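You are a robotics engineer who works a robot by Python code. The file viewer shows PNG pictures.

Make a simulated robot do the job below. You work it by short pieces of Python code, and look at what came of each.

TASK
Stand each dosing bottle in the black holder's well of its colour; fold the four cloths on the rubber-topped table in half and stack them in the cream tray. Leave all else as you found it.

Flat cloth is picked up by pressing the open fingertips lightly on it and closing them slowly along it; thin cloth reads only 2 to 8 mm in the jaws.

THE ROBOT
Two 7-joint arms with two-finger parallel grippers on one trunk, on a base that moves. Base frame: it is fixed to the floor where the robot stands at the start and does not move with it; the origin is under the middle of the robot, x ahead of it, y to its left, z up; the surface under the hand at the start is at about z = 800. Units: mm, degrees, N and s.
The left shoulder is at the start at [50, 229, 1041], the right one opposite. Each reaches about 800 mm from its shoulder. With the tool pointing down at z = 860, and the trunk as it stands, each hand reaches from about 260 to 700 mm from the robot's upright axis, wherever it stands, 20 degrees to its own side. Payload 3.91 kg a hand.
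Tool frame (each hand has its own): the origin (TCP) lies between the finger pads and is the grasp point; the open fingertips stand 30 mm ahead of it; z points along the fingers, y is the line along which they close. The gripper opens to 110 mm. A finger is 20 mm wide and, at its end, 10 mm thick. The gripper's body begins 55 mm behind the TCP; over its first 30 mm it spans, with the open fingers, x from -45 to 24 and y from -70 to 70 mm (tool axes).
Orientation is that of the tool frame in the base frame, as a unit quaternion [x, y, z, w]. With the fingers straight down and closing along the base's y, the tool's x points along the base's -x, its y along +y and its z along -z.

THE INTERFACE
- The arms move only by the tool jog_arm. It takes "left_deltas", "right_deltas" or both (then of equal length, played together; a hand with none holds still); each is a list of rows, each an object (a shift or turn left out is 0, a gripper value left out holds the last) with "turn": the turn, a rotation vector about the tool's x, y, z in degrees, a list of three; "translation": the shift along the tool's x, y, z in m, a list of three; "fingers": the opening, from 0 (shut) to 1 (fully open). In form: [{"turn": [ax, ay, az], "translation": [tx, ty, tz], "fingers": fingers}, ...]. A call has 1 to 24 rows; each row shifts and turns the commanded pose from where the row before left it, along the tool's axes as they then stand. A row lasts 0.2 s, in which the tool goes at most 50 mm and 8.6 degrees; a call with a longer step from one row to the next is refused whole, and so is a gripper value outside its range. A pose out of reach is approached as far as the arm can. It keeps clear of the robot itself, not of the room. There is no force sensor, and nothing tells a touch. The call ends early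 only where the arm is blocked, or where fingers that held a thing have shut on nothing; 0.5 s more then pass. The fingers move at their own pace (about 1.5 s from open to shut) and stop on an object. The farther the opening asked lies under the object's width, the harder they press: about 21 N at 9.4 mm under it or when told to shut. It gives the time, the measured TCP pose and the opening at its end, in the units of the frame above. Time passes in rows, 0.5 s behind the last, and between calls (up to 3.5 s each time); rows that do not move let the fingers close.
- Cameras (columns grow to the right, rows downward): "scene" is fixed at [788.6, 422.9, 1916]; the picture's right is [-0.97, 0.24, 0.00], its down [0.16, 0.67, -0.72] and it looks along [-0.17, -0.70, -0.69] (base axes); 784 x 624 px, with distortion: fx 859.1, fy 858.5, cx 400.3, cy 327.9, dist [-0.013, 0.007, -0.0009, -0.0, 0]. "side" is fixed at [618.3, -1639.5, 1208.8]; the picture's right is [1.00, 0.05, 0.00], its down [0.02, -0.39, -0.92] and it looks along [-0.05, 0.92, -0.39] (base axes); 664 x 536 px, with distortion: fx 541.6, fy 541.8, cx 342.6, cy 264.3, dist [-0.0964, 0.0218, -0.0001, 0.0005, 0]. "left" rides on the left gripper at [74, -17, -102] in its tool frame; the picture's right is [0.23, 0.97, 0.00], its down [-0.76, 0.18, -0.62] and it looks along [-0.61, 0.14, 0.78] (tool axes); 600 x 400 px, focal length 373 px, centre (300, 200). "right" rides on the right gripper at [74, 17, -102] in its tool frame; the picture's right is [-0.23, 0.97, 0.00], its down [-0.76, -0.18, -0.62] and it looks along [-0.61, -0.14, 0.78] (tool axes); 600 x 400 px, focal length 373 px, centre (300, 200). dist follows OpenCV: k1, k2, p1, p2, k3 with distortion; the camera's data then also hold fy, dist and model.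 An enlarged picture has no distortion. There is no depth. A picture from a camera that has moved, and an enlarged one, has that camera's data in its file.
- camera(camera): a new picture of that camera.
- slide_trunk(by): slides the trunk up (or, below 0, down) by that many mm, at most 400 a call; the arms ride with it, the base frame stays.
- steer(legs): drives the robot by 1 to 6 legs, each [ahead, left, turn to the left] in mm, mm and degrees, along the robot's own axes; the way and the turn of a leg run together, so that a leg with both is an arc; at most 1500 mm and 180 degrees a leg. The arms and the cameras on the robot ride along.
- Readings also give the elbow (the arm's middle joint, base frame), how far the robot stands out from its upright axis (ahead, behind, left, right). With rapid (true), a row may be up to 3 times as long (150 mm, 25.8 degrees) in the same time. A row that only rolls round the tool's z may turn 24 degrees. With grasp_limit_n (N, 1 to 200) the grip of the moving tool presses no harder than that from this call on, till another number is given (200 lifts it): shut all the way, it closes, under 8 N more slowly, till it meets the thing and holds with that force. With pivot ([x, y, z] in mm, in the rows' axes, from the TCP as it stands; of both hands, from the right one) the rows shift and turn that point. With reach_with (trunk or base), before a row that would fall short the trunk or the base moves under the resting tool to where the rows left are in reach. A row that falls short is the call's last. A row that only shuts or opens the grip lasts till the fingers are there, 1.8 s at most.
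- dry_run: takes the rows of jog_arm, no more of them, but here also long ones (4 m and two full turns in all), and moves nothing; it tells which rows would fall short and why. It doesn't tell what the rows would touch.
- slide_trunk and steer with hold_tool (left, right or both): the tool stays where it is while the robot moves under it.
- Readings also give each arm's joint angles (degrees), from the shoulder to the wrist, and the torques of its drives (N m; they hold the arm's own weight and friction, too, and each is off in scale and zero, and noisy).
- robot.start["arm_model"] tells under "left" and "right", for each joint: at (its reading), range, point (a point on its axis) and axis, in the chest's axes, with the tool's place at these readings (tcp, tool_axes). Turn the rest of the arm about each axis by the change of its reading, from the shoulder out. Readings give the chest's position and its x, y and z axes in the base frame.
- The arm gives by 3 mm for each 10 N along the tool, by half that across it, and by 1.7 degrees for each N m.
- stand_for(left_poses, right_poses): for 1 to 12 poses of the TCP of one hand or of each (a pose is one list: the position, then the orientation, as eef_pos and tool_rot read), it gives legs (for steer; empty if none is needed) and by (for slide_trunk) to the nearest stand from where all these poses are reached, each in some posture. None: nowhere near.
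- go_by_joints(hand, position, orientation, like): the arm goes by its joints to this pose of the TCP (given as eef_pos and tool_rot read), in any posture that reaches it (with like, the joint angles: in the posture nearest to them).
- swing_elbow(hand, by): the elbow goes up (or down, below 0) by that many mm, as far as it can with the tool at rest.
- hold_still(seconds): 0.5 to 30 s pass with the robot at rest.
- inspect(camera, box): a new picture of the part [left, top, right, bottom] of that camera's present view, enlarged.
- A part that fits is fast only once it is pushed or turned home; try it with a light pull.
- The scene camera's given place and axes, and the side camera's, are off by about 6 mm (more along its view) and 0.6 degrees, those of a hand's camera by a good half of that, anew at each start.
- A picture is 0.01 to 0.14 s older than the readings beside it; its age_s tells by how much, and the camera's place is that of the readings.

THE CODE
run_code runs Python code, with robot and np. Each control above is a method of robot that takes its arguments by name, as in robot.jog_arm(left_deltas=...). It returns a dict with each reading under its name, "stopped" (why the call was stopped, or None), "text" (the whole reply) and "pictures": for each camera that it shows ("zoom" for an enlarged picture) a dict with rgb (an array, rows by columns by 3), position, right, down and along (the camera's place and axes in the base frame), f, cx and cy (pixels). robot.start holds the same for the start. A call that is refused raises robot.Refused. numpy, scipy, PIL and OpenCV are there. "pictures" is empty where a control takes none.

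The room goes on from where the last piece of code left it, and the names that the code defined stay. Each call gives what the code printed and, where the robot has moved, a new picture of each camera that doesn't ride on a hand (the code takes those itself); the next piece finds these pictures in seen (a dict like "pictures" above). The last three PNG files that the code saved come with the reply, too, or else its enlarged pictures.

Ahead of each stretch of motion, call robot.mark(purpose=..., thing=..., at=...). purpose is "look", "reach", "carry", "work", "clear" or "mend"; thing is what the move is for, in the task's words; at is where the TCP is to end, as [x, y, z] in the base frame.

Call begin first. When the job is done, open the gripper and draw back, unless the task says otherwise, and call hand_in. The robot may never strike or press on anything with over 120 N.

Request:
begin()

```text
The code runs in /workdir/runs/start0.
time_s: 0.0
left_eef_pos: [415.1, -13.2, 1066.3]
left_tool_rot: [0.001, 1.0, 0.001, 0.001]
left_width: 110.0
left_joint angles: [122.7, 10.1, -93.0, 81.5, 121.5, -97.5, 72.5]
left_joint torques: [13.23, 2.16, 5.28, -2.9, 0.01, 0.01, 0.02]
left_elbow: [310.0, 264.0, 1207.1]
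right_eef_pos: [373.8, -427.7, 1042.6]
right_tool_rot: [0.0, 1.0, 0.003, 0.002]
right_width: 110.0
right_joint angles: [-6.0, 117.7, 19.4, 99.3, 119.6, -96.3, 17.4]
right_joint torques: [7.45, 9.33, 5.15, -3.09, 0.1, 0.1, -0.09]
right_elbow: [84.9, -499.9, 1187.9]
trunk travel left (down, up): [-261.0, 242.0]
robot x, y, heading: [-0.0, 0.0, 0.0]
stands out: [460.0, 300.0, 320.0, 570.0]
chest position: [0.1, -0.1, 1040.9]
chest axes: [[1.0, 0.0, 0.0], [0.0, 1.0, 0.0], [0.0, 0.0, 1.0]]
at 0 s; pictures: scene, side
```

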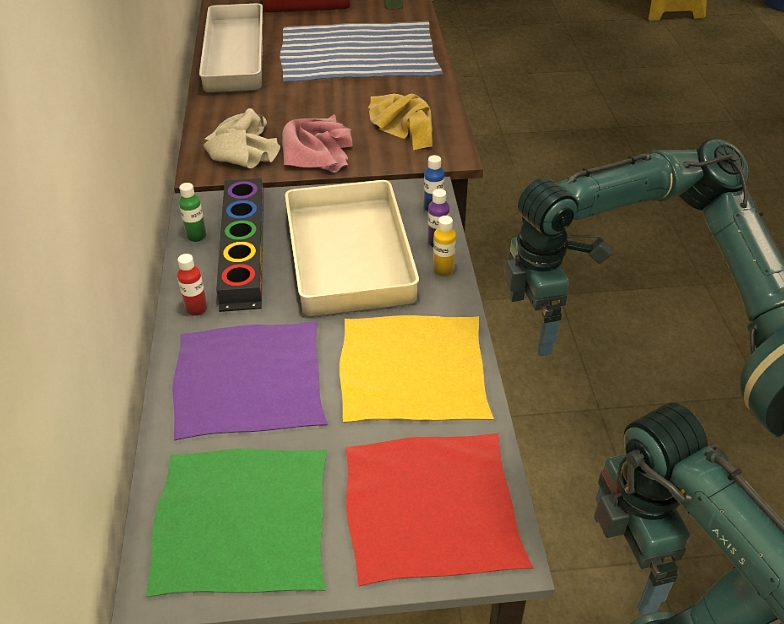

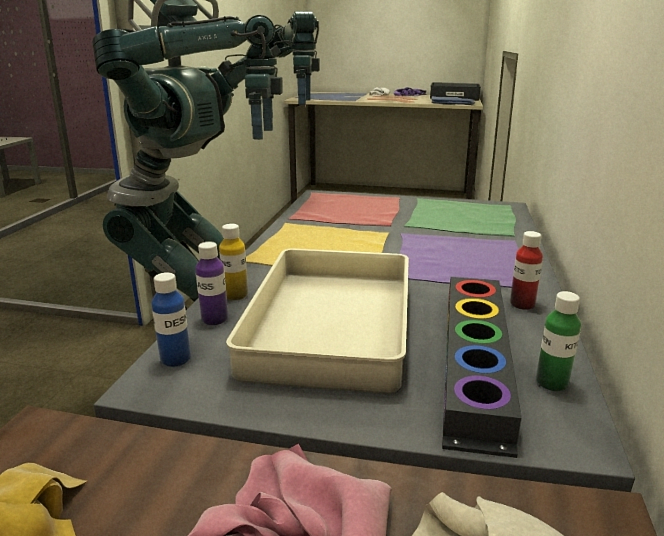

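```python
import pprint
s=robot.start
for k,v in s.items():
    if k=='pictures':
        for c,p in v.items():
            print(c,{kk:(vv if kk!='rgb' else vv.shape) for kk,vv in p.items()})
    else:
        print(k, v)
print([m for m in dir(robot) if not m.startswith('_')])
from PIL import Image
for c in ['left','right']:
    r=robot.camera(camera=c)
    p=r['pictures'][c]
    print(c,{kk:(vv if kk!='rgb' else vv.shape) for kk,vv in p.items()})
    Image.fromarray(p['rgb']).save(f'{c}0.png')
```

```text
stopped None
text time_s: 0.0
left_eef_pos: [415.1, -13.2, 1066.3]
left_tool_rot: [0.001, 1.0, 0.001, 0.001]
left_width: 110.0
left_joint angles: [122.7, 10.1, -93.0, 81.5, 121.5, -97.5, 72.5]
left_joint torques: [13.23, 2.16, 5.28, -2.9, 0.01, 0.01, 0.02]
left_elbow: [310.0, 264.0, 1207.1]
right_eef_pos: [373.8, -427.7, 1042.6]
right_tool_rot: [0.0, 1.0, 0.003, 0.002]
right_width: 110.0
right_joint angles: [-6.0, 117.7, 19.4, 99.3, 119.6, -96.3, 17.4]
right_joint torques: [7.45, 9.33, 5.15, -3.09, 0.1, 0.1, -0.09]
right_elbow: [84.9, -499.9, 1187.9]
trunk travel left (down, up): [-261.0, 242.0]
robot x, y, heading: [-0.0, 0.0, 0.0]
stands out: [460.0, 300.0, 320.0, 570.0]
chest position: [0.1, -0.1, 1040.9]
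chest axes: [[1.0, 0.0, 0.0], [0.0, 1.0, 0.0], [0.0, 0.0, 1.0]]
time_s 0.0
left_eef_pos [415.1, -13.2, 1066.3]
left_tool_rot [0.001, 1.0, 0.001, 0.001]
left_width 110.0
left_joint angles [122.7, 10.1, -93.0, 81.5, 121.5, -97.5, 72.5]
left_joint torques [13.23, 2.16, 5.28, -2.9, 0.01, 0.01, 0.02]
left_elbow [310.0, 264.0, 1207.1]
right_eef_pos [373.8, -427.7, 1042.6]
right_tool_rot [0.0, 1.0, 0.003, 0.002]
right_width 110.0
right_joint angles [-6.0, 117.7, 19.4, 99.3, 119.6, -96.3, 17.4]
right_joint torques [7.45, 9.33, 5.15, -3.09, 0.1, 0.1, -0.09]
right_elbow [84.9, -499.9, 1187.9]
trunk travel left (down, up) [-261.0, 242.0]
robot x, y, heading [-0.0, 0.0, 0.0]
stands out [460.0, 300.0, 320.0, 570.0]
chest position [0.1, -0.1, 1040.9]
chest axes [[1.0, 0.0, 0.0], [0.0, 1.0, 0.0], [0.0, 0.0, 1.0]]
scene {'position': array([ 788.6,  422.9, 1916. ]), 'right': array([-0.9711,  0.2385,  0.    ]), 'down': array([ 0.1644,  0.6693, -0.7246]), 'along': array([-0.1728, -0.7037, -0.6892]), 'f': 859.1, 'cx': 400.3, 'cy': 327.9, 'fy': 858.5, 'dist': array([-0.013 ,  0.007 , -0.0009, -0.    ,  0.    ]), 'model': 'radial', 'age_s': 0.072, 'rgb': (624, 784, 3)}
right {'position': array([ 299.5, -411.2, 1144.1]), 'right': array([0.2275, 0.9738, 0.0066]), 'down': array([ 0.7587, -0.1815,  0.6257]), 'along': array([ 0.6105, -0.1374, -0.78  ]), 'f': 372.9, 'cx': 300.0, 'cy': 200.0, 'age_s': 0.028, 'rgb': (400, 600, 3)}
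left {'position': array([ 341.5,  -31.4, 1167.7]), 'right': array([-0.2264,  0.9741,  0.002 ]), 'down': array([0.7611, 0.1755, 0.6245]), 'along': array([ 0.6079,  0.1429, -0.781 ]), 'f': 372.9, 'cx': 300.0, 'cy': 200.0, 'age_s': 0.024, 'rgb': (400, 600, 3)}
side {'position': array([  618.3, -1639.5,  1208.8]), 'right': array([0.9987, 0.0508, 0.    ]), 'down': array([ 0.0198, -0.3899, -0.9207]), 'along': array([-0.0467,  0.9195, -0.3904]), 'f': 541.6, 'cx': 342.6, 'cy': 264.3, 'fy': 541.8, 'dist': array([-0.0964,  0.0218, -0.0001,  0.0005,  0.    ]), 'model': 'radial', 'age_s': 0.099, 'rgb': (536, 664, 3)}
arm_model {'left': {'at': [122.75, 10.11, -93.02, 81.48, 121.48, -97.51, 72.5], 'range': [[-66.0, 170.0], [-23.0, 147.0], [-147.0, 147.0], [2.0, 144.0], [-164.0, 164.0], [-115.0, 115.0], [-172.0, 172.0]], 'point': [[50.0, 164.6, 0.0], [50.0, 229.0, 0.0], [127.0, 245.3, 49.5], [310.2, 263.7, 166.1], [354.5, 179.3, 188.8], [415.1, -13.7, 215.1], [415.1, -13.6, 160.1]], 'axis': [[0.0, -1.0, 0.0], [-0.5409, 0.0, 0.8411], [-0.828, -0.1755, -0.5325], [0.5324, 0.0519, -0.8449], [-0.2967, 0.9463, -0.1287], [-0.9541, -0.2993, -0.0015], [-0.0009, -0.0023, 1.0]], 'slides': [False, False, False, False, False, False, False], 'tcp': [415.2, -13.3, 25.1], 'tool_axes': [[-1.0, 0.0014, -0.0009], [0.0014, 1.0, 0.0023], [0.0009, 0.0023, -1.0]]}, 'right': {'at': [-6.03, 117.67, 19.39, 99.32, 119.59, -96.32, 17.37], 'range': [[-66.0, 170.0], [-23.0, 147.0], [-147.0, 147.0], [2.0, 144.0], [-164.0, 164.0], [-115.0, 115.0], [-172.0, 172.0]], 'point': [[50.0, -164.6, 0.0], [50.0, -229.0, 0.0], [54.5, -311.4, 43.0], [84.5, -500.5, 147.0], [179.6, -489.1, 167.9], [373.1, -428.8, 191.6], [373.3, -428.5, 136.6]], 'axis': [[0.0, -1.0, 0.0], [-0.9945, 0.0, 0.1051], [0.0488, -0.8856, 0.4619], [-0.2423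, 0.4381, 0.8656], [0.9483, 0.2955, 0.1159], [0.298, -0.9546, -0.004], [0.0043, 0.0055, -1.0]], 'slides': [False, False, False, False, False, False, False], 'tcp': [373.9, -427.7, 1.6], 'tool_axes': [[-1.0, 0.0007, -0.0043], [0.0007, 1.0, 0.0055], [0.0043, 0.0055, -1.0]]}}
['Refused', 'start']
left {'position': array([ 341.5,  -31.4, 1167.7]), 'right': array([-0.2264,  0.9741,  0.002 ]), 'down': array([0.7611, 0.1755, 0.6245]), 'along': array([ 0.6079,  0.1429, -0.781 ]), 'f': 372.9, 'cx': 300.0, 'cy': 200.0, 'age_s': 0.024, 'rgb': (400, 600, 3)}
right {'position': array([ 299.5, -411.2, 1144.1]), 'right': array([0.2275, 0.9738, 0.0066]), 'down': array([ 0.7587, -0.1815,  0.6257]), 'along': array([ 0.6105, -0.1374, -0.78  ]), 'f': 372.9, 'cx': 300.0, 'cy': 200.0, 'age_s': 0.028, 'rgb': (400, 600, 3)}
at 0 s; pictures: left0.png, right0.png
```

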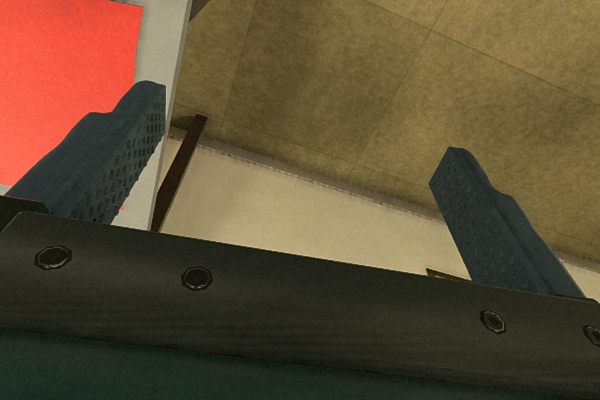

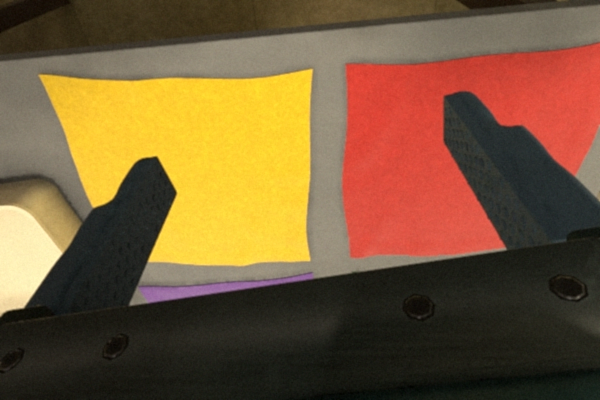

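```python
import cv2
from scipy.spatial.transform import Rotation as Rot
np.set_printoptions(precision=1,suppress=True)
def ray(p,u,v):
    fx=p['f']; fy=p.get('fy',fx)
    if 'dist' in p and p['dist'] is not None:
        K=np.array([[fx,0,p['cx']],[0,fy,p['cy']],[0,0,1.]])
        x,y=cv2.undistortPoints(np.array([[[u,v]]],float),K,np.array(p['dist'],float))[0,0]
    else:
        x=(u-p['cx'])/fx;y=(v-p['cy'])/fy
    d=np.array(p['right'])*x+np.array(p['down'])*y+np.array(p['along'])
    return np.array(p['position'],float),d/np.linalg.norm(d)
def onz(p,u,v,z):
    o,d=ray(p,u,v); return o+d*(z-o[2])/d[2]
def proj(p,P):
    P=np.array(P,float)-p['position']
    x=P@p['right']/(P@p['along']);y=P@p['down']/(P@p['along'])
    if 'dist' in p and p['dist'] is not None:
        k1,k2,p1,p2,k3=p['dist'];r2=x*x+y*y;f=1+k1*r2+k2*r2*r2+k3*r2**3
        x,y=x*f+2*p1*x*y+p2*(r2+2*x*x),y*f+p1*(r2+2*y*y)+2*p2*x*y
    return np.array([p['f']*x+p['cx'],p.get('fy',p['f'])*y+p['cy']])
def tri(*obs):
    A=np.zeros((3,3));b=np.zeros(3);R=[]
    for p,u,v in obs:
        o,d=ray(p,u,v);M=np.eye(3)-np.outer(d,d);A+=M;b+=M@o;R.append((o,M))
    X=np.linalg.solve(A,b)
    return X,[round(float(np.linalg.norm(M@(X-o))),1) for o,M in R]
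def save(p,n): Image.fromarray(p['rgb']).save(n)
def zoom(c,box,n=None):
    r=robot.inspect(camera=c,box=box);p=r['pictures']['zoom']
    if n: save(p,n)
    return p
P0=robot.start['pictures']
Z1=zoom('scene',[160,140,320,330],'z1.png')
Z2=zoom('scene',[280,140,480,330],'z2.png')
Z3=zoom('side',[420,210,620,470],'z3.png')
for z in (Z1,Z2,Z3): print({kk:(vv if kk!='rgb' else vv.shape) for kk,vv in z.items()})
```

```text
{'position': array([ 788.6,  422.9, 1916. ]), 'right': array([-1. ,  0.2,  0. ]), 'down': array([ 0.2,  0.7, -0.7]), 'along': array([-0.2, -0.7, -0.7]), 'f': 2842.6, 'cx': 922.8, 'cy': 622.4, 'age_s': 0.072, 'rgb': (630, 784, 3)}
{'position': array([ 788.6,  422.9, 1916. ]), 'right': array([-1. ,  0.2,  0. ]), 'down': array([ 0.2,  0.7, -0.7]), 'along': array([-0.2, -0.7, -0.7]), 'f': 2845.1, 'cx': 459.1, 'cy': 622.7, 'age_s': 0.072, 'rgb': (630, 784, 3)}
{'position': array([  618.3, -1639.5,  1208.8]), 'right': array([1. , 0.1, 0. ]), 'down': array([ 0. , -0.4, -0.9]), 'along': array([-0. ,  0.9, -0.4]), 'f': 1078.2, 'cx': -32.1, 'cy': 110.8, 'age_s': 0.099, 'rgb': (536, 664, 3)}
at 0 s; pictures: z1.png, z2.png, z3.png
```

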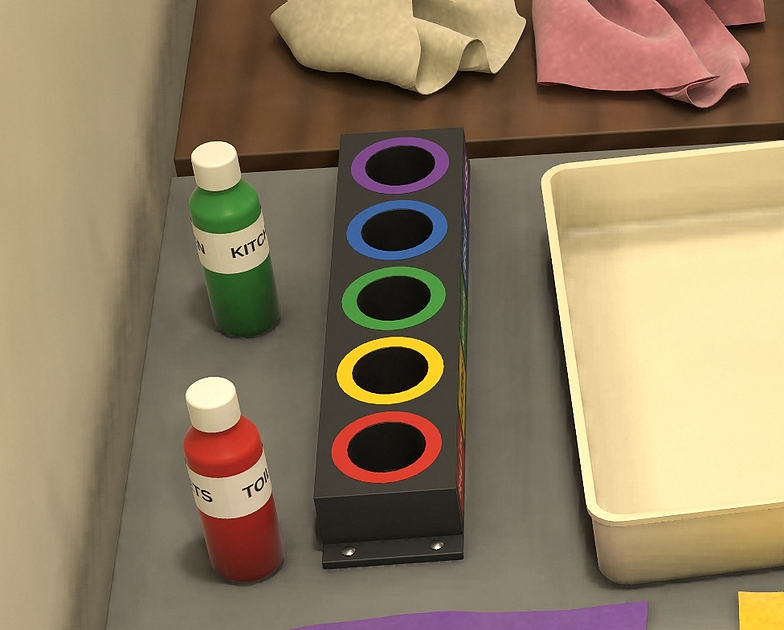

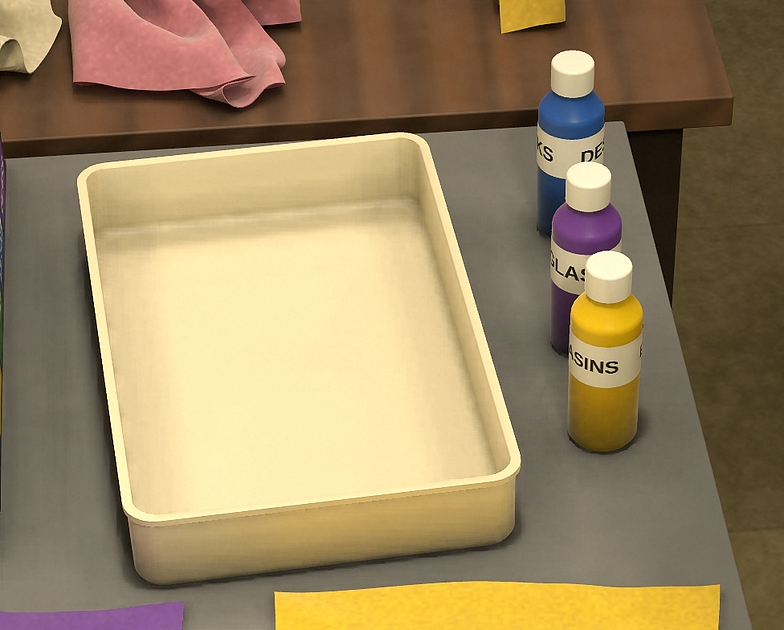

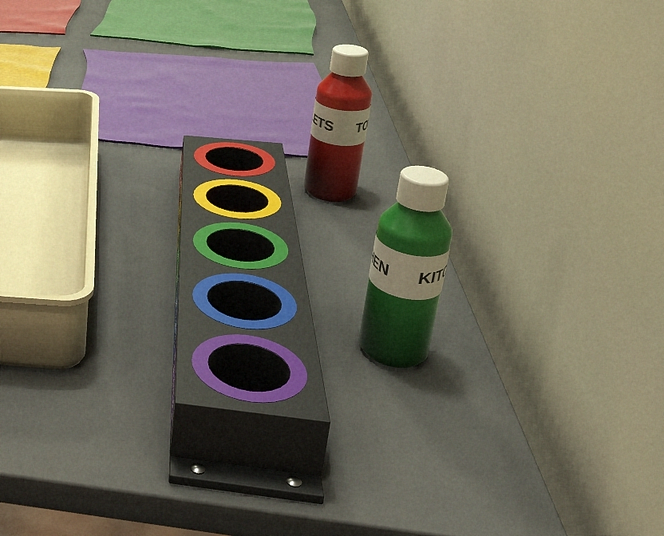

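```python
Z4=zoom('side',[130,200,430,410],'z4.png')
Z5=zoom('scene',[130,300,560,624],'z5.png')
Z6=zoom('side',[235,175,545,295],'z6.png')
w={'purple':((399,165),(249,368)),'blue':((397,229),(245,300)),'green':((394,297),(240,245)),'yellow':((390,370),(237,198)),'red':((386,447),(234,158))}
W={}
for k,(a,b) in w.items():
    W[k],e=tri((Z1,*a),(Z3,*b));print(k,W[k],e)
print('green cap',tri((Z1,215,153),(Z3,424,175)))
print('red cap',tri((Z1,210,390),(Z3,350,50)))
```

```text
purple [  747.6 -1156.2   858. ] [3.6, 3.6]
blue [  757.3 -1087.9   856.7] [2.7, 2.7]
green [  766.8 -1019.6   854.8] [2.7, 2.7]
yellow [ 777.  -950.2  853.2] [2.5, 2.5]
red [ 787.  -880.7  851.9] [2.3, 2.3]
green cap (array([  855.5, -1075.3,   936.6]), [5.5, 5.5])
red cap (array([ 873.8, -852.2,  932.2]), [4.4, 4.4])
at 0 s; pictures: z4.png, z5.png, z6.png
```

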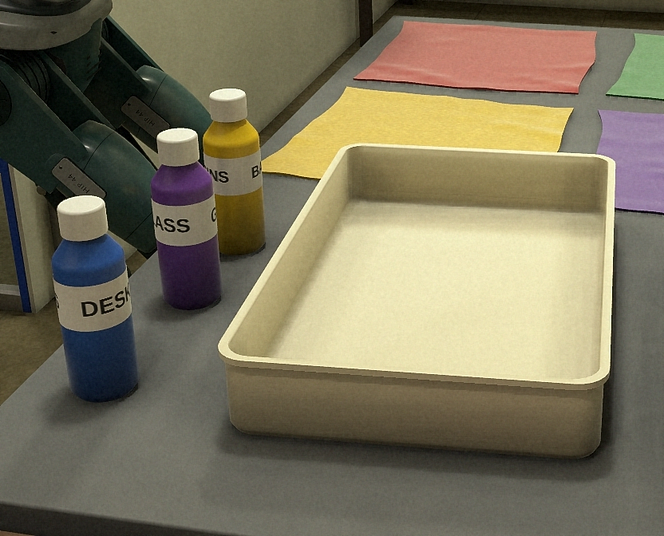

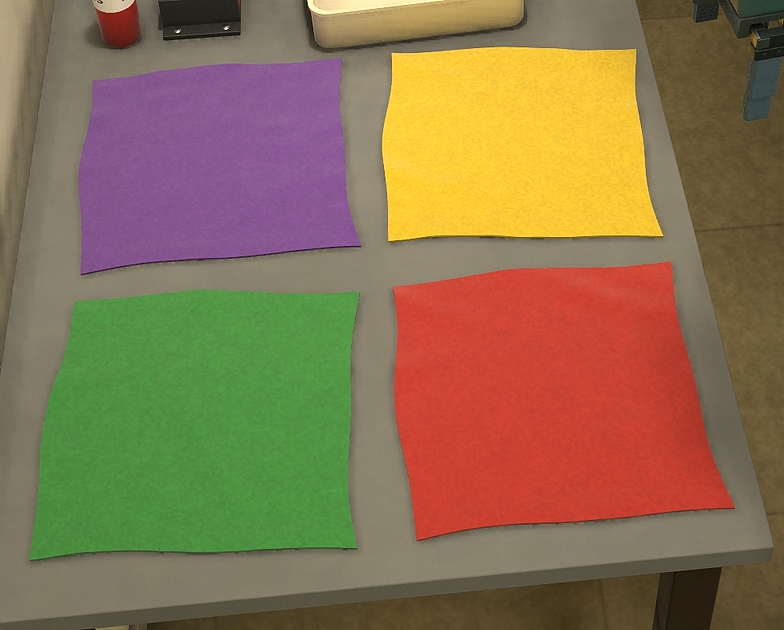

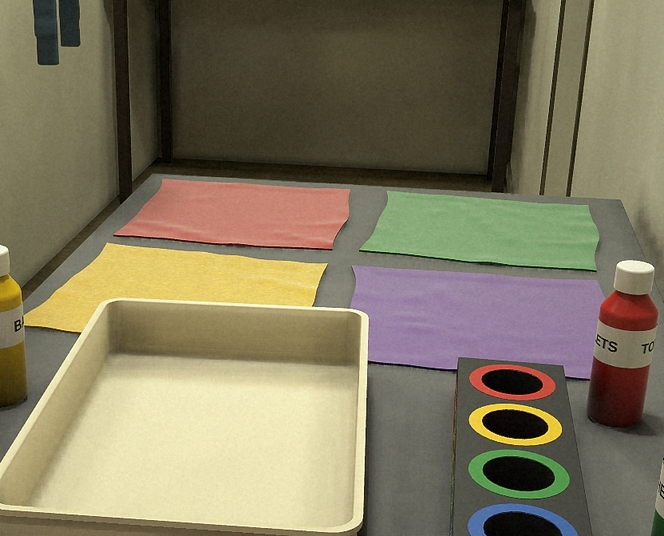

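```python
print('blue cap',tri((Z2,573,60),(Z4,81,204)))
print('purple cap',tri((Z2,588,172),(Z4,178,134)))
print('yellow cap',tri((Z2,609,263),(Z4,228,94)))
cc={'red':[((417,541),(351,189)),((735,508),(162,180)),((671,262),(115,234)),((393,286),(334,249))],
'green':[((30,560),(590,205)),((357,549),(389,191)),((360,292),(359,250)),((74,300),(597,270))],
'yellow':[((388,241),(327,263)),((664,236),(107,243)),((636,49),(25,326))],
'purple':[((361,246),(352,265))]}
for k,l in cc.items():
    for a,b in l: print(k,tri((Z5,*a),(Z6,*b)))
print('table',tri((Z5,773,548),(Z6,154,174)))
print('tray',tri((Z2,409,136),(Z4,228,352)),tri((Z2,87,174),(Z4,599,378)),tri((Z2,133,512),(Z4,609,159)),tri((Z2,514,472),(Z4,346,147)))
for nm,a in {'tbl near right':(Z2,624,122),'tbl far right':(Z1,172,178),'near left':(Z5,773,548)}.items():
    print(nm,onz(*a,800))
print(onz(P0['side'],95,404,800),onz(P0['side'],634,480,800),onz(Z6,621,199,800),onz(Z6,154,174,800))
# fingertips for calibration
A=zoom('scene',[500,270,600,370],'a.png');B=zoom('side',[230,60,330,150],'b.png')
print(proj(A,[373.8,-427.7+60,1012.6]),proj(A,[373.8,-427.7-60,1012.6]))
print(proj(B,[373.8,-427.7+60,1012.6]),proj(B,[373.8,-427.7-60,1012.6]),proj(B,[415.1,-13.2+60,1036.3]),proj(B,[415.1,-13.2-60,1036.3]))
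```

```text
blue cap (array([  360.6, -1047.4,   940.1]), [7.9, 7.9])
purple cap (array([ 383.2, -931.5,  938.1]), [7.4, 7.4])
yellow cap (array([ 394.9, -844.6,  935.8]), [7.2, 7.2])
red (array([ 698.9, -207. ,  802.5]), [3.5, 3.5])
red (array([ 449.3, -173.2,  803.2]), [6.0, 6.0])
red (array([ 421.5, -420. ,  809.1]), [6.9, 6.9])
red (array([ 668.6, -457.5,  806.3]), [3.5, 3.5])
green (array([ 991.6, -263.1,  802. ]), [0.5, 0.5])
green (array([ 746.4, -212. ,  801.8]), [4.1, 4.1])
green (array([ 697. , -458.3,  805.8]), [2.0, 2.0])
green (array([ 942.7, -509.3,  806. ]), [1.9, 1.9])
yellow (array([ 661.3, -508.7,  808.2]), [1.8, 1.8])
yellow (array([ 417.4, -451.2,  808.7]), [6.6, 6.6])
yellow (array([ 373.5, -692.8,  812.7]), [12.5, 12.5])
purple (array([ 686.8, -510. ,  806.8]), [2.2, 2.2])
table (array([ 433.1, -133.9,  800.9]), [7.2, 7.2])
tray (array([  453.4, -1093.6,   872. ]), [4.1, 4.1]) (array([  658.1, -1107.2,   869.3]), [0.1, 0.1]) (array([ 681.1, -783.2,  863. ]), [0.7, 0.7]) (array([ 468.5, -764.5,  862.7]), [3.8, 3.8])
tbl near right [  275.9 -1181.8   800. ]
tbl far right [  901.  -1265.5   800. ]
near left [ 425.3 -135.7  800. ]
[  289.2 -1128.9   800. ] [  894.3 -1223.7   800. ] [1039.2 -227.4  800. ] [ 440.5 -138.8  800. ]
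[375.6 611.7] [201.1 271. ]
[253.2 403.4] [193.8 454.3] [473.8 234. ] [444.9 260.1]
at 0 s; pictures: a.png, b.png
```

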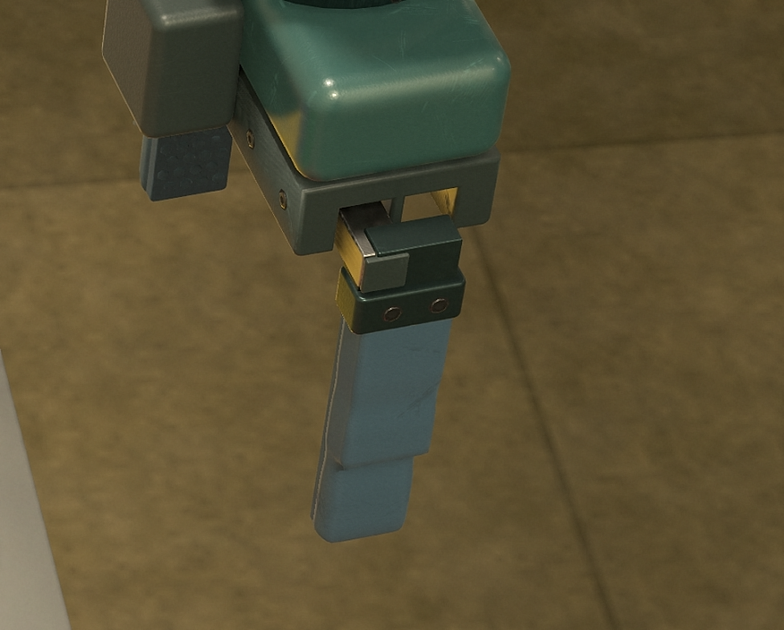

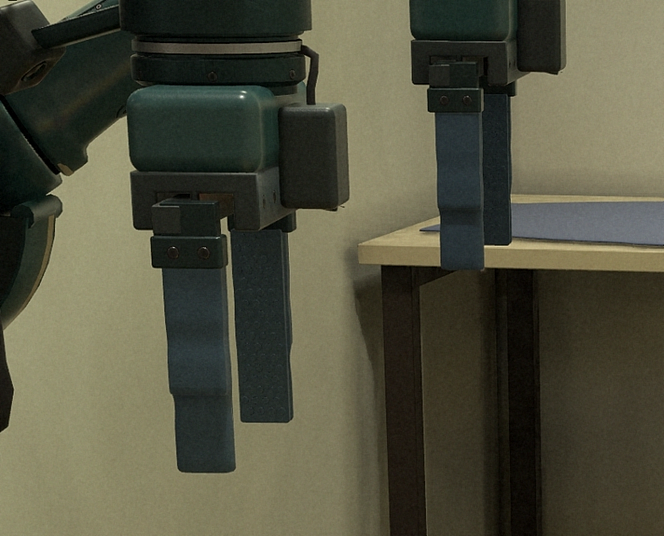

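```python
C=zoom('side',[80,0,340,330],'c.png')
D=zoom('scene',[420,440,784,624],'d.png')
def ony(p,u,v,y):
    o,d=ray(p,u,v); return o+d*(y-o[1])/d[1]
im=Image.fromarray(C['rgb']).copy()
from PIL import ImageDraw
dr=ImageDraw.Draw(im)
for x in range(-300,401,100):
    a=proj(C,[x,0,300]);b=proj(C,[x,0,1200]);dr.line([tuple(a),tuple(b)],fill=(255,255,0) if x else (255,0,0));dr.text(tuple(proj(C,[x,0,1150])),str(x))
for z in range(300,1201,100):
    a=proj(C,[-300,0,z]);b=proj(C,[400,0,z]);dr.line([tuple(a),tuple(b)],fill=(0,255,255));dr.text(tuple(b),str(z))
im.resize((1328,1072)).save('c2.png')
```

```text
at 0 s; pictures: c.png, d.png, c2.png
```

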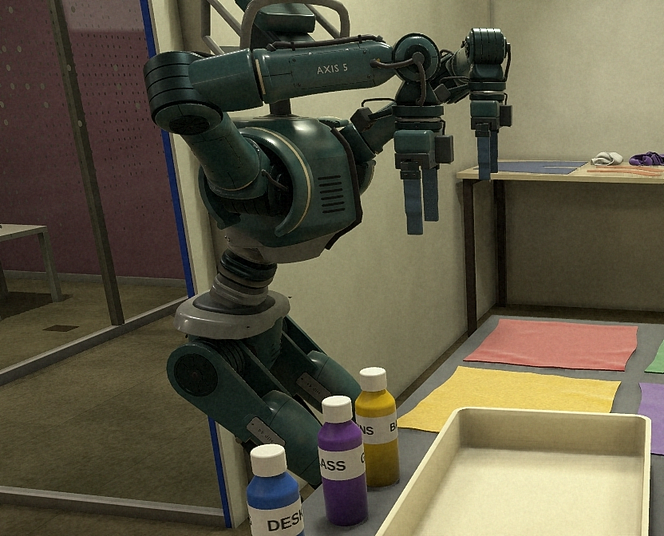

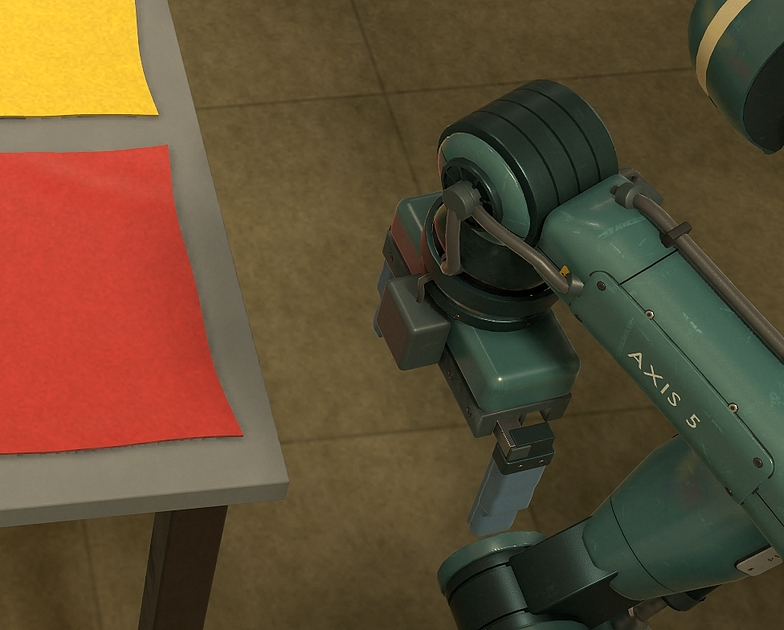

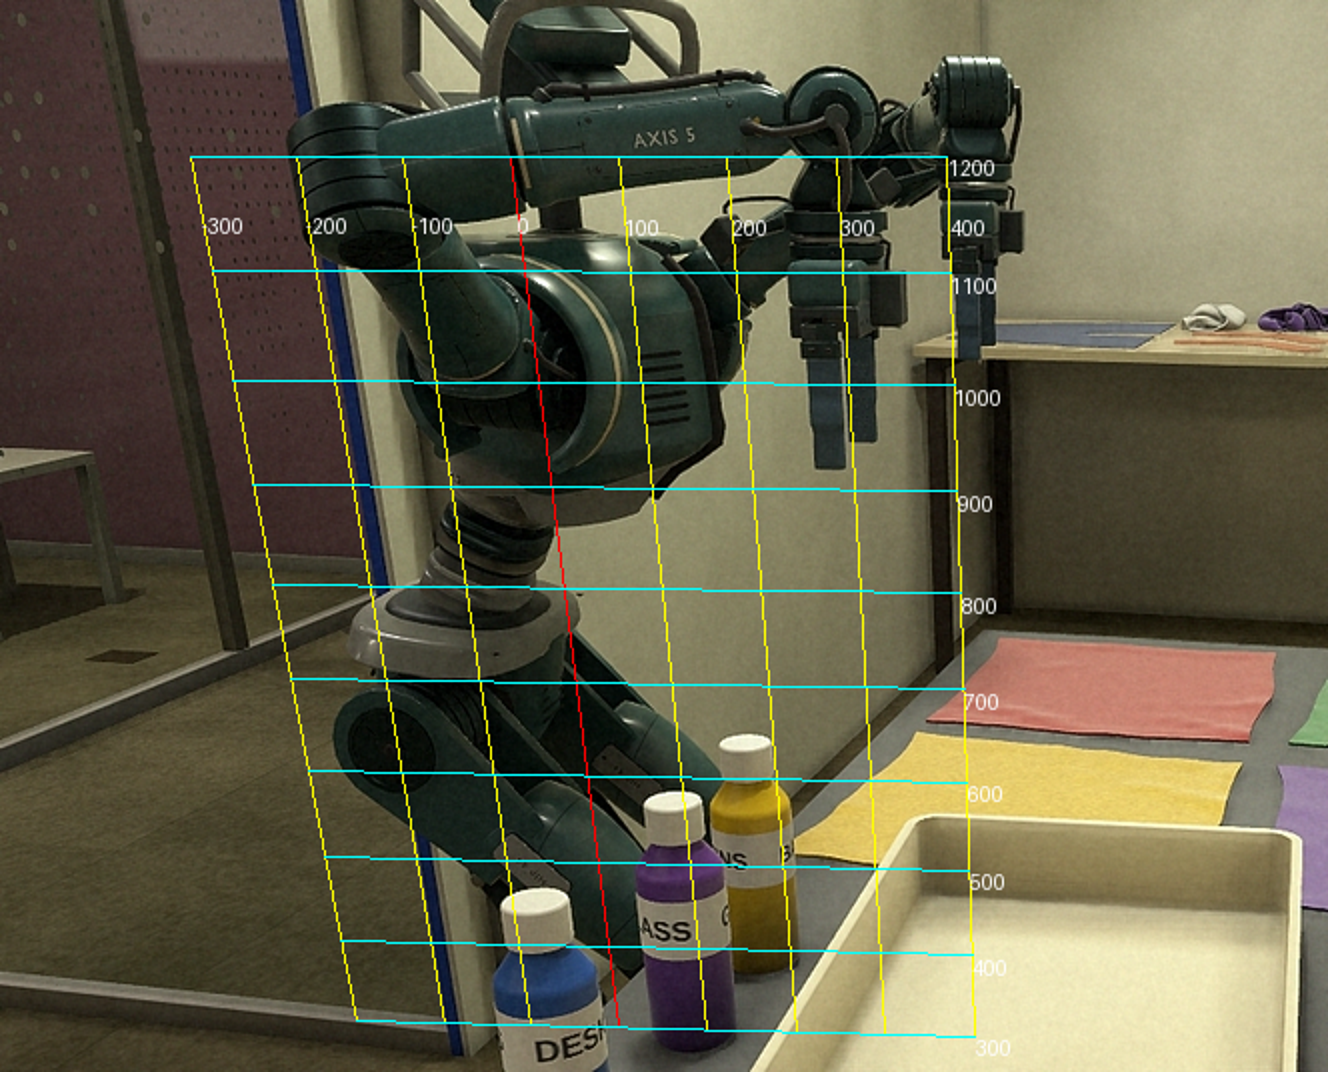

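```python
ZR=zoom('right',[250,20,450,300],'zr.png')
ZT=zoom('side',[400,370,664,520],'zt.png')
ZB=zoom('side',[140,210,260,380],'zb.png')
for y in (80,110,150): print('knee',ony(D,440,570,y),ony(D,490,570,y))
print(seen.keys() if 'seen' in globals() else None)
```

```text
knee [ 476.    80.  1115.1] [ 448.2   80.  1102.1]
knee [ 503.4  110.  1185.2] [ 478.   110.  1173.3]
knee [ 539.8  150.  1278.6] [ 517.7  150.  1268.2]
dict_keys(['scene', 'side'])
at 0 s; pictures: zr.png, zt.png, zb.png
```

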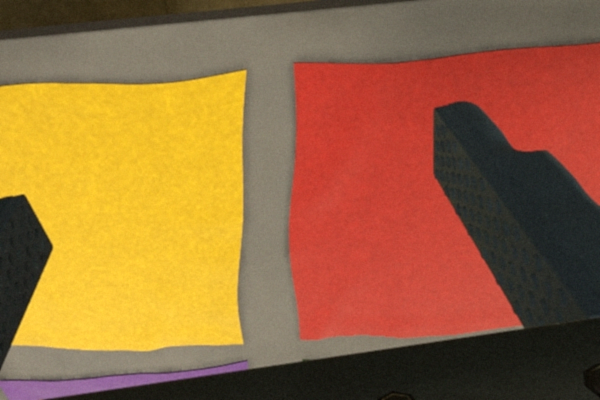

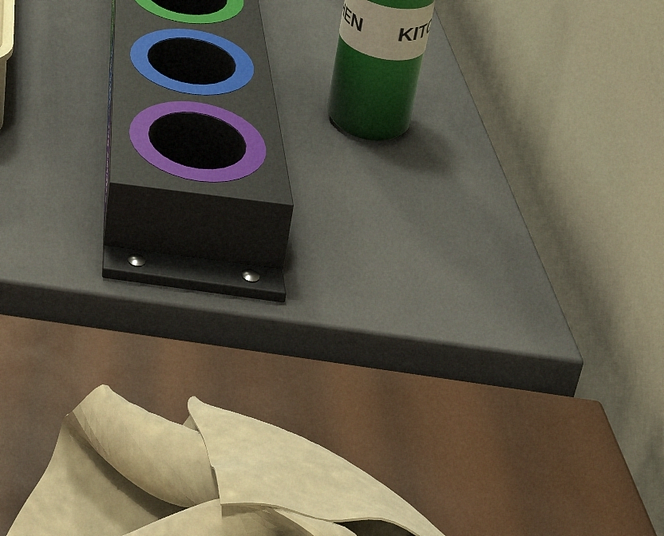

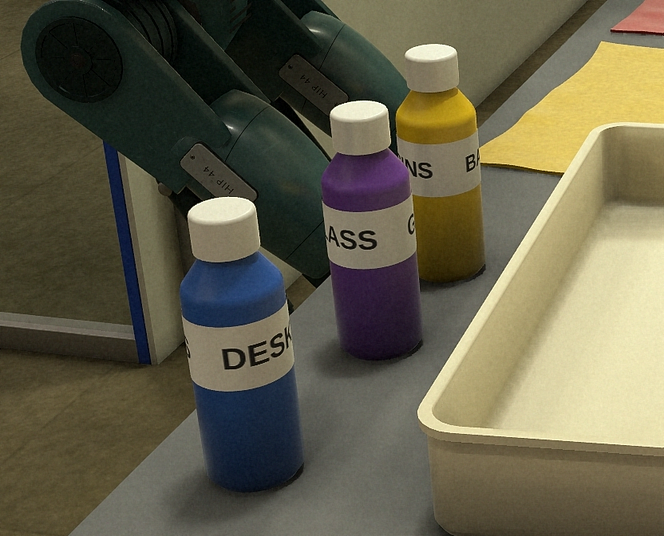

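```python
from scipy.optimize import least_squares
def camof(p):
    for c in ('scene','side'):
        if np.linalg.norm(np.array(p['position'])-P0[c]['position'])<1: return c
    return 'hand'
obs=[]  # (pic, cam, point name, u, v, sigma px)
def add(name,*l):
    for p,u,v in l: obs.append((p,camof(p),name,u,v))
for k,(a,b) in w.items(): add('w_'+k,(Z1,*a),(Z3,*b))
add('c_green',(Z1,215,153),(Z3,424,175));add('c_red',(Z1,210,390),(Z3,350,50))
add('c_blue',(Z2,573,60),(ZB,222,209));add('c_purple',(Z2,588,172),(ZB,359,110));add('c_yellow',(Z2,609,263),(ZB,431,52))
for k,l in cc.items():
    for i,(a,b) in enumerate(l):
        if (k,i)!=('yellow',2): add(f'k_{k}{i}',(Z5,*a),(Z6,*b))
add('k_yellow2',(Z5,636,49),(P0['right'],38,74))
add('k_yellow1',(ZR,246,70));add('k_yellow0',(ZR,243,345));add('k_red2',(ZR,294,63));add('k_red3',(ZR,301,340));add('k_purple0',(ZR,247,361))
add('t_nl',(Z5,773,548),(Z6,154,174))
add('t_nr',(Z2,624,122),(P0['side'],95,404));add('t_fr',(Z1,172,178),(ZT,583,362))
add('h1',(Z1,341,134),(ZT,293,205));add('h2',(Z1,464,128),(ZT,111,183));add('h3',(Z1,314,497),(Z3,283,142));add('h4',(Z1,457,488),(Z3,184,136))
known={'fR+o':('R',[0,65,30]),'fR-i':('R',[0,-55,30]),'fR-o':('R',[0,-65,30]),'fR+i':('R',[0,55,30]),'fL-o':('L',[0,-65,30]),'fL+i':('L',[0,55,30]),'fL+o':('L',[0,65,30])}
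add('fR+o',(A,361,537));add('fR-i',(A,188,195));add('fR-o',(B,206,472));add('fR+i',(B,266,422));add('fL-o',(B,463,269));add('fL+i',(B,491,244));add('fL+o',(D,491,532))
HP={'R':(np.array(s['right_eef_pos']),Rot.from_quat(s['right_tool_rot'])),'L':(np.array(s['left_eef_pos']),Rot.from_quat(s['left_tool_rot']))}
names=sorted({o[2] for o in obs if o[2] not in known})
X0=np.array([tri(*[(o[0],o[3],o[4]) for o in obs if o[2]==n])[0] for n in names])
def adj(p,c):
    q=dict(p);R=Rot.from_rotvec(np.radians(c[3:]))
    q['position']=np.array(p['position'])+c[:3]
    for k in('right','down','along'): q[k]=R.apply(p[k])
    return q
def unpack(x): return {'scene':x[0:6],'side':x[6:12],'hand':x[12:18]},{'R':x[18:21],'L':x[21:24]},x[24:27],dict(zip(names,x[27:].reshape(-1,3)))
def res(x):
    cs,ho,zz,pts=unpack(x);r=[]
    for p,c,n,u,v in obs:
        P=pts[n] if n in pts else HP[known[n][0]][0]+HP[known[n][0]][1].apply(known[n][1])+ho[known[n][0]]
        q=adj(p,cs[c]);dist=np.linalg.norm(P-q['position'])
        r+=list((proj(q,P)-[u,v])*dist/q['f']/1.0)
    for c,(a,b) in {'scene':(5,.45),'side':(5,.45),'hand':(3.5,.35)}.items(): r+=list(cs[c][:3]/a)+list(cs[c][3:]/b)
    r+=list(ho['R']/2.5)+list(ho['L']/2.5)
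    for n in names:
        if n[:2]=='k_': r.append((pts[n][2]-zz[0]-2.5)/1)
        if n[:2]=='t_': r.append((pts[n][2]-zz[0])/.5)
        if n[:2]=='w_' or n[0]=='h': r.append((pts[n][2]-zz[1])/.5)
        if n[:2]=='c_': r.append((pts[n][2]-zz[2])/.5)
    r.append((zz[0]-800)/5)
    return np.array(r)
sol=least_squares(res,np.r_[np.zeros(24),800,855,936,X0.ravel()])
CS,HO,ZZ,PT=unpack(sol.x)
np.set_printoptions(precision=2,suppress=True)
print(CS,HO,ZZ,'rms',np.sqrt(np.mean(sol.fun**2)))
for i,o in enumerate(obs):
    if np.linalg.norm(sol.fun[2*i:2*i+2])>1.8: print('  res',o[1:],sol.fun[2*i:2*i+2])
e=PT['t_nl']-PT['t_nr'];ang=np.degrees(np.arctan2(-e[0],e[1]));print('table heading',ang,np.linalg.norm(e))
RT=Rot.from_euler('z',ang,degrees=True)
D0=RT.inv().apply(PT['t_nl'])[0]
def T(P): return RT.inv().apply(P)-[D0,0,0]
def Bf(Q): return RT.apply(np.array(Q,float)+[D0,0,0])
np.set_printoptions(precision=1,suppress=True)
for n in names: print(n,PT[n],T(PT[n]))
print(D0)
```

```text
{'scene': array([-3.65,  2.06, -2.56,  0.71, -0.35, -0.22]), 'side': array([-0.88,  0.04,  0.66,  0.24, -0.1 ,  0.26]), 'hand': array([ 0.28, -1.34, -4.03, -0.16,  0.51, -0.09])} {'R': array([-0.31, -1.08, -0.5 ]), 'L': array([1.3 , 1.24, 2.77])} [801.05 843.64 927.3 ] rms 0.44998384321480644
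table heading -8.139581576914734 1024.5230539427428
c_blue [  353.8 -1022.4   927.4] [  53.  -962.   927.4]
c_green [  856.7 -1048.9   927.2] [ 554.6 -917.1  927.2]
c_purple [ 377.1 -905.8  927.4] [  59.6 -843.3  927.4]
c_red [ 874.  -824.6  927.2] [ 539.9 -692.6  927.2]
c_yellow [ 389.7 -818.1  927.3] [  59.7 -754.7  927.3]
h1 [  781.1 -1174.8   843.6] [  497.6 -1052.4   843.6]
h2 [  702.7 -1163.2   843.4] [  418.4 -1052.    843.4]
h3 [ 831.7 -820.   843.8] [ 497.5 -694.   843.8]
h4 [ 752.5 -809.2  843.4] [ 417.5 -694.5  843.4]
k_green0 [ 990.2 -241.1  803.7] [572.4 -98.5 803.7]
k_green1 [ 744.6 -189.1  803.2] [321.9 -81.7 803.2]
k_green2 [ 695.4 -432.8  803.5] [ 307.8 -330.   803.5]
k_green3 [ 942.1 -485.2  804. ] [ 559.3 -346.9  804. ]
k_purple0 [ 685.2 -484.3  803.6] [ 304.9 -382.5  803.6]
k_red0 [ 697.  -184.1  803.4] [274.1 -83.5 803.4]
k_red1 [ 446.6 -151.4  802.7] [ 21.6 -86.6 802.7]
k_red2 [ 417.8 -397.1  804.1] [  27.8 -334.   804.1]
k_red3 [ 667.  -430.9  804. ] [ 279.4 -332.2  804. ]
k_yellow0 [ 659.8 -483.   804.6] [ 279.6 -384.7  804.6]
k_yellow1 [ 414.3 -427.5  804. ] [  28.7 -364.6  804. ]
k_yellow2 [ 362.3 -671.   803.4] [  11.7 -612.9  803.4]
t_fr [  895.7 -1215.7   800.9] [  616.8 -1076.6   800.9]
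t_nl [ 430.4 -112.5  800.8] [  0.  -50.5 800.8]
t_nr [  285.3 -1126.7   801. ] [    0. -1075.   801.]
w_blue [  757.6 -1061.2   843.8] [ 458.3 -943.2  843.8]
w_green [ 766.9 -992.4  843.7] [ 457.7 -873.8  843.7]
w_purple [  748.  -1130.4   843.6] [  458.5 -1013.1   843.6]
w_red [ 786.9 -853.1  843.7] [ 457.8 -733.1  843.7]
w_yellow [ 777.1 -922.6  843.7] [ 457.9 -803.3  843.7]
441.9654678846437
at 0 s; pictures: none, as the robot has not moved
```

```python
def fix(p):
    c=camof(p)
    return adj(p,CS[c]) if c!='hand' else p
def projN(p,P):
    P=np.array(P,float)-p['position'];zc=P@p['along']
    x=P@p['right']/zc;y=P@p['down']/zc
    if 'dist' in p and p['dist'] is not None:
        k1,k2,p1,p2,k3=p['dist'];r2=x*x+y*y;f=1+k1*r2+k2*r2*r2+k3*r2**3
        x,y=x*f+2*p1*x*y+p2*(r2+2*x*x),y*f+p1*(r2+2*y*y)+2*p2*x*y
    return p['f']*x+p['cx'],p.get('fy',p['f'])*y+p['cy']
def ortho(p,d0,d1,s0,s1,z,sc=1.0,grid=50,name=None):
    # picture: right = -s , up = +d (as the robot sees it)
    ss=np.arange(s1,s0,-1/sc);dd=np.arange(d1,d0,-1/sc)
    S,Dd=np.meshgrid(ss,dd);Q=np.stack([Dd.ravel(),S.ravel(),np.full(S.size,z)],1)
    u,v=projN(p,Bf(Q));im=cv2.remap(p['rgb'],u.reshape(S.shape).astype('f4'),v.reshape(S.shape).astype('f4'),cv2.INTER_LINEAR)
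    if name:
        I=Image.fromarray(im);dr=ImageDraw.Draw(I,'RGBA')
        if grid:
            for a in range(int(np.ceil(s0/grid)*grid),int(s1)+1,grid): dr.line([((s1-a)*sc,0),((s1-a)*sc,I.size[1])],fill=(255,255,255,70));dr.text(((s1-a)*sc+2,2),str(a),fill=(0,255,255))
            for a in range(int(np.ceil(d0/grid)*grid),int(d1)+1,grid): dr.line([(0,(d1-a)*sc),(I.size[0],(d1-a)*sc)],fill=(255,255,255,70));dr.text((2,(d1-a)*sc+2),str(a),fill=(0,255,255))
        I.save(name)
    return im,dd,ss
ortho(fix(Z5),-30,640,-700,-30,803.5,1.5,50,'o1.png')
f=fix
print('tray rim',[T(tri((f(Z2),*a),(f(Z4),*b))[0]) for a,b in [((409,136),(228,352)),((87,174),(599,378)),((133,512),(609,159)),((514,472),(346,147))]])
ortho(f(Z2),80,420,-1060,-640,854,2,20,'o2.png')
ortho(f(Z1),400,520,-1070,-680,843.6,3,10,'o3.png')
q=f(ZB)
def at(p,u,v,P):
    o,d=ray(p,u,v);n=np.array(P)-o;n[2]=0;n/=np.linalg.norm(n);return o+d*((np.array(P)-o)@n)/(d@n)
Pb=PT['c_blue']
for nm,a,b in [('cap',(189,230),(258,226)),('body',(183,330),(291,320)),('base',(207,470),(303,462))]:
    a=at(q,*a,Pb);b=at(q,*b,Pb);print(nm,np.linalg.norm(a-b),a[2],b[2],T((a+b)/2))
print('cap bottom',at(q,191,250,Pb),'shoulder',at(q,179,292,Pb),'label',at(q,183,322,Pb),at(q,192,374,Pb))
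```

```text
tray rim [array([ 152.6, -993.5,  857.4]), array([ 361. , -975.4,  855.7]), array([ 337.8, -650.6,  856.6]), array([ 122.6, -664.2,  854.9])]
cap 27.093221045817252 920.2345865186228 917.8635798765015 [  52.9 -962.1  919. ]
body 43.623533213016756 875.3938760966059 872.3510771940539 [  53.  -962.   873.9]
base 40.335976435714315 806.4441947189541 801.8433629564258 [  52.4 -962.4  804.1]
cap bottom [  340.9 -1027.9   911.2] shoulder [  334.4 -1030.7   893.1] label [  334.2 -1030.8   879.1] [  334.6 -1030.6   854.2]
at 0 s; pictures: o1.png, o2.png, o3.png
```

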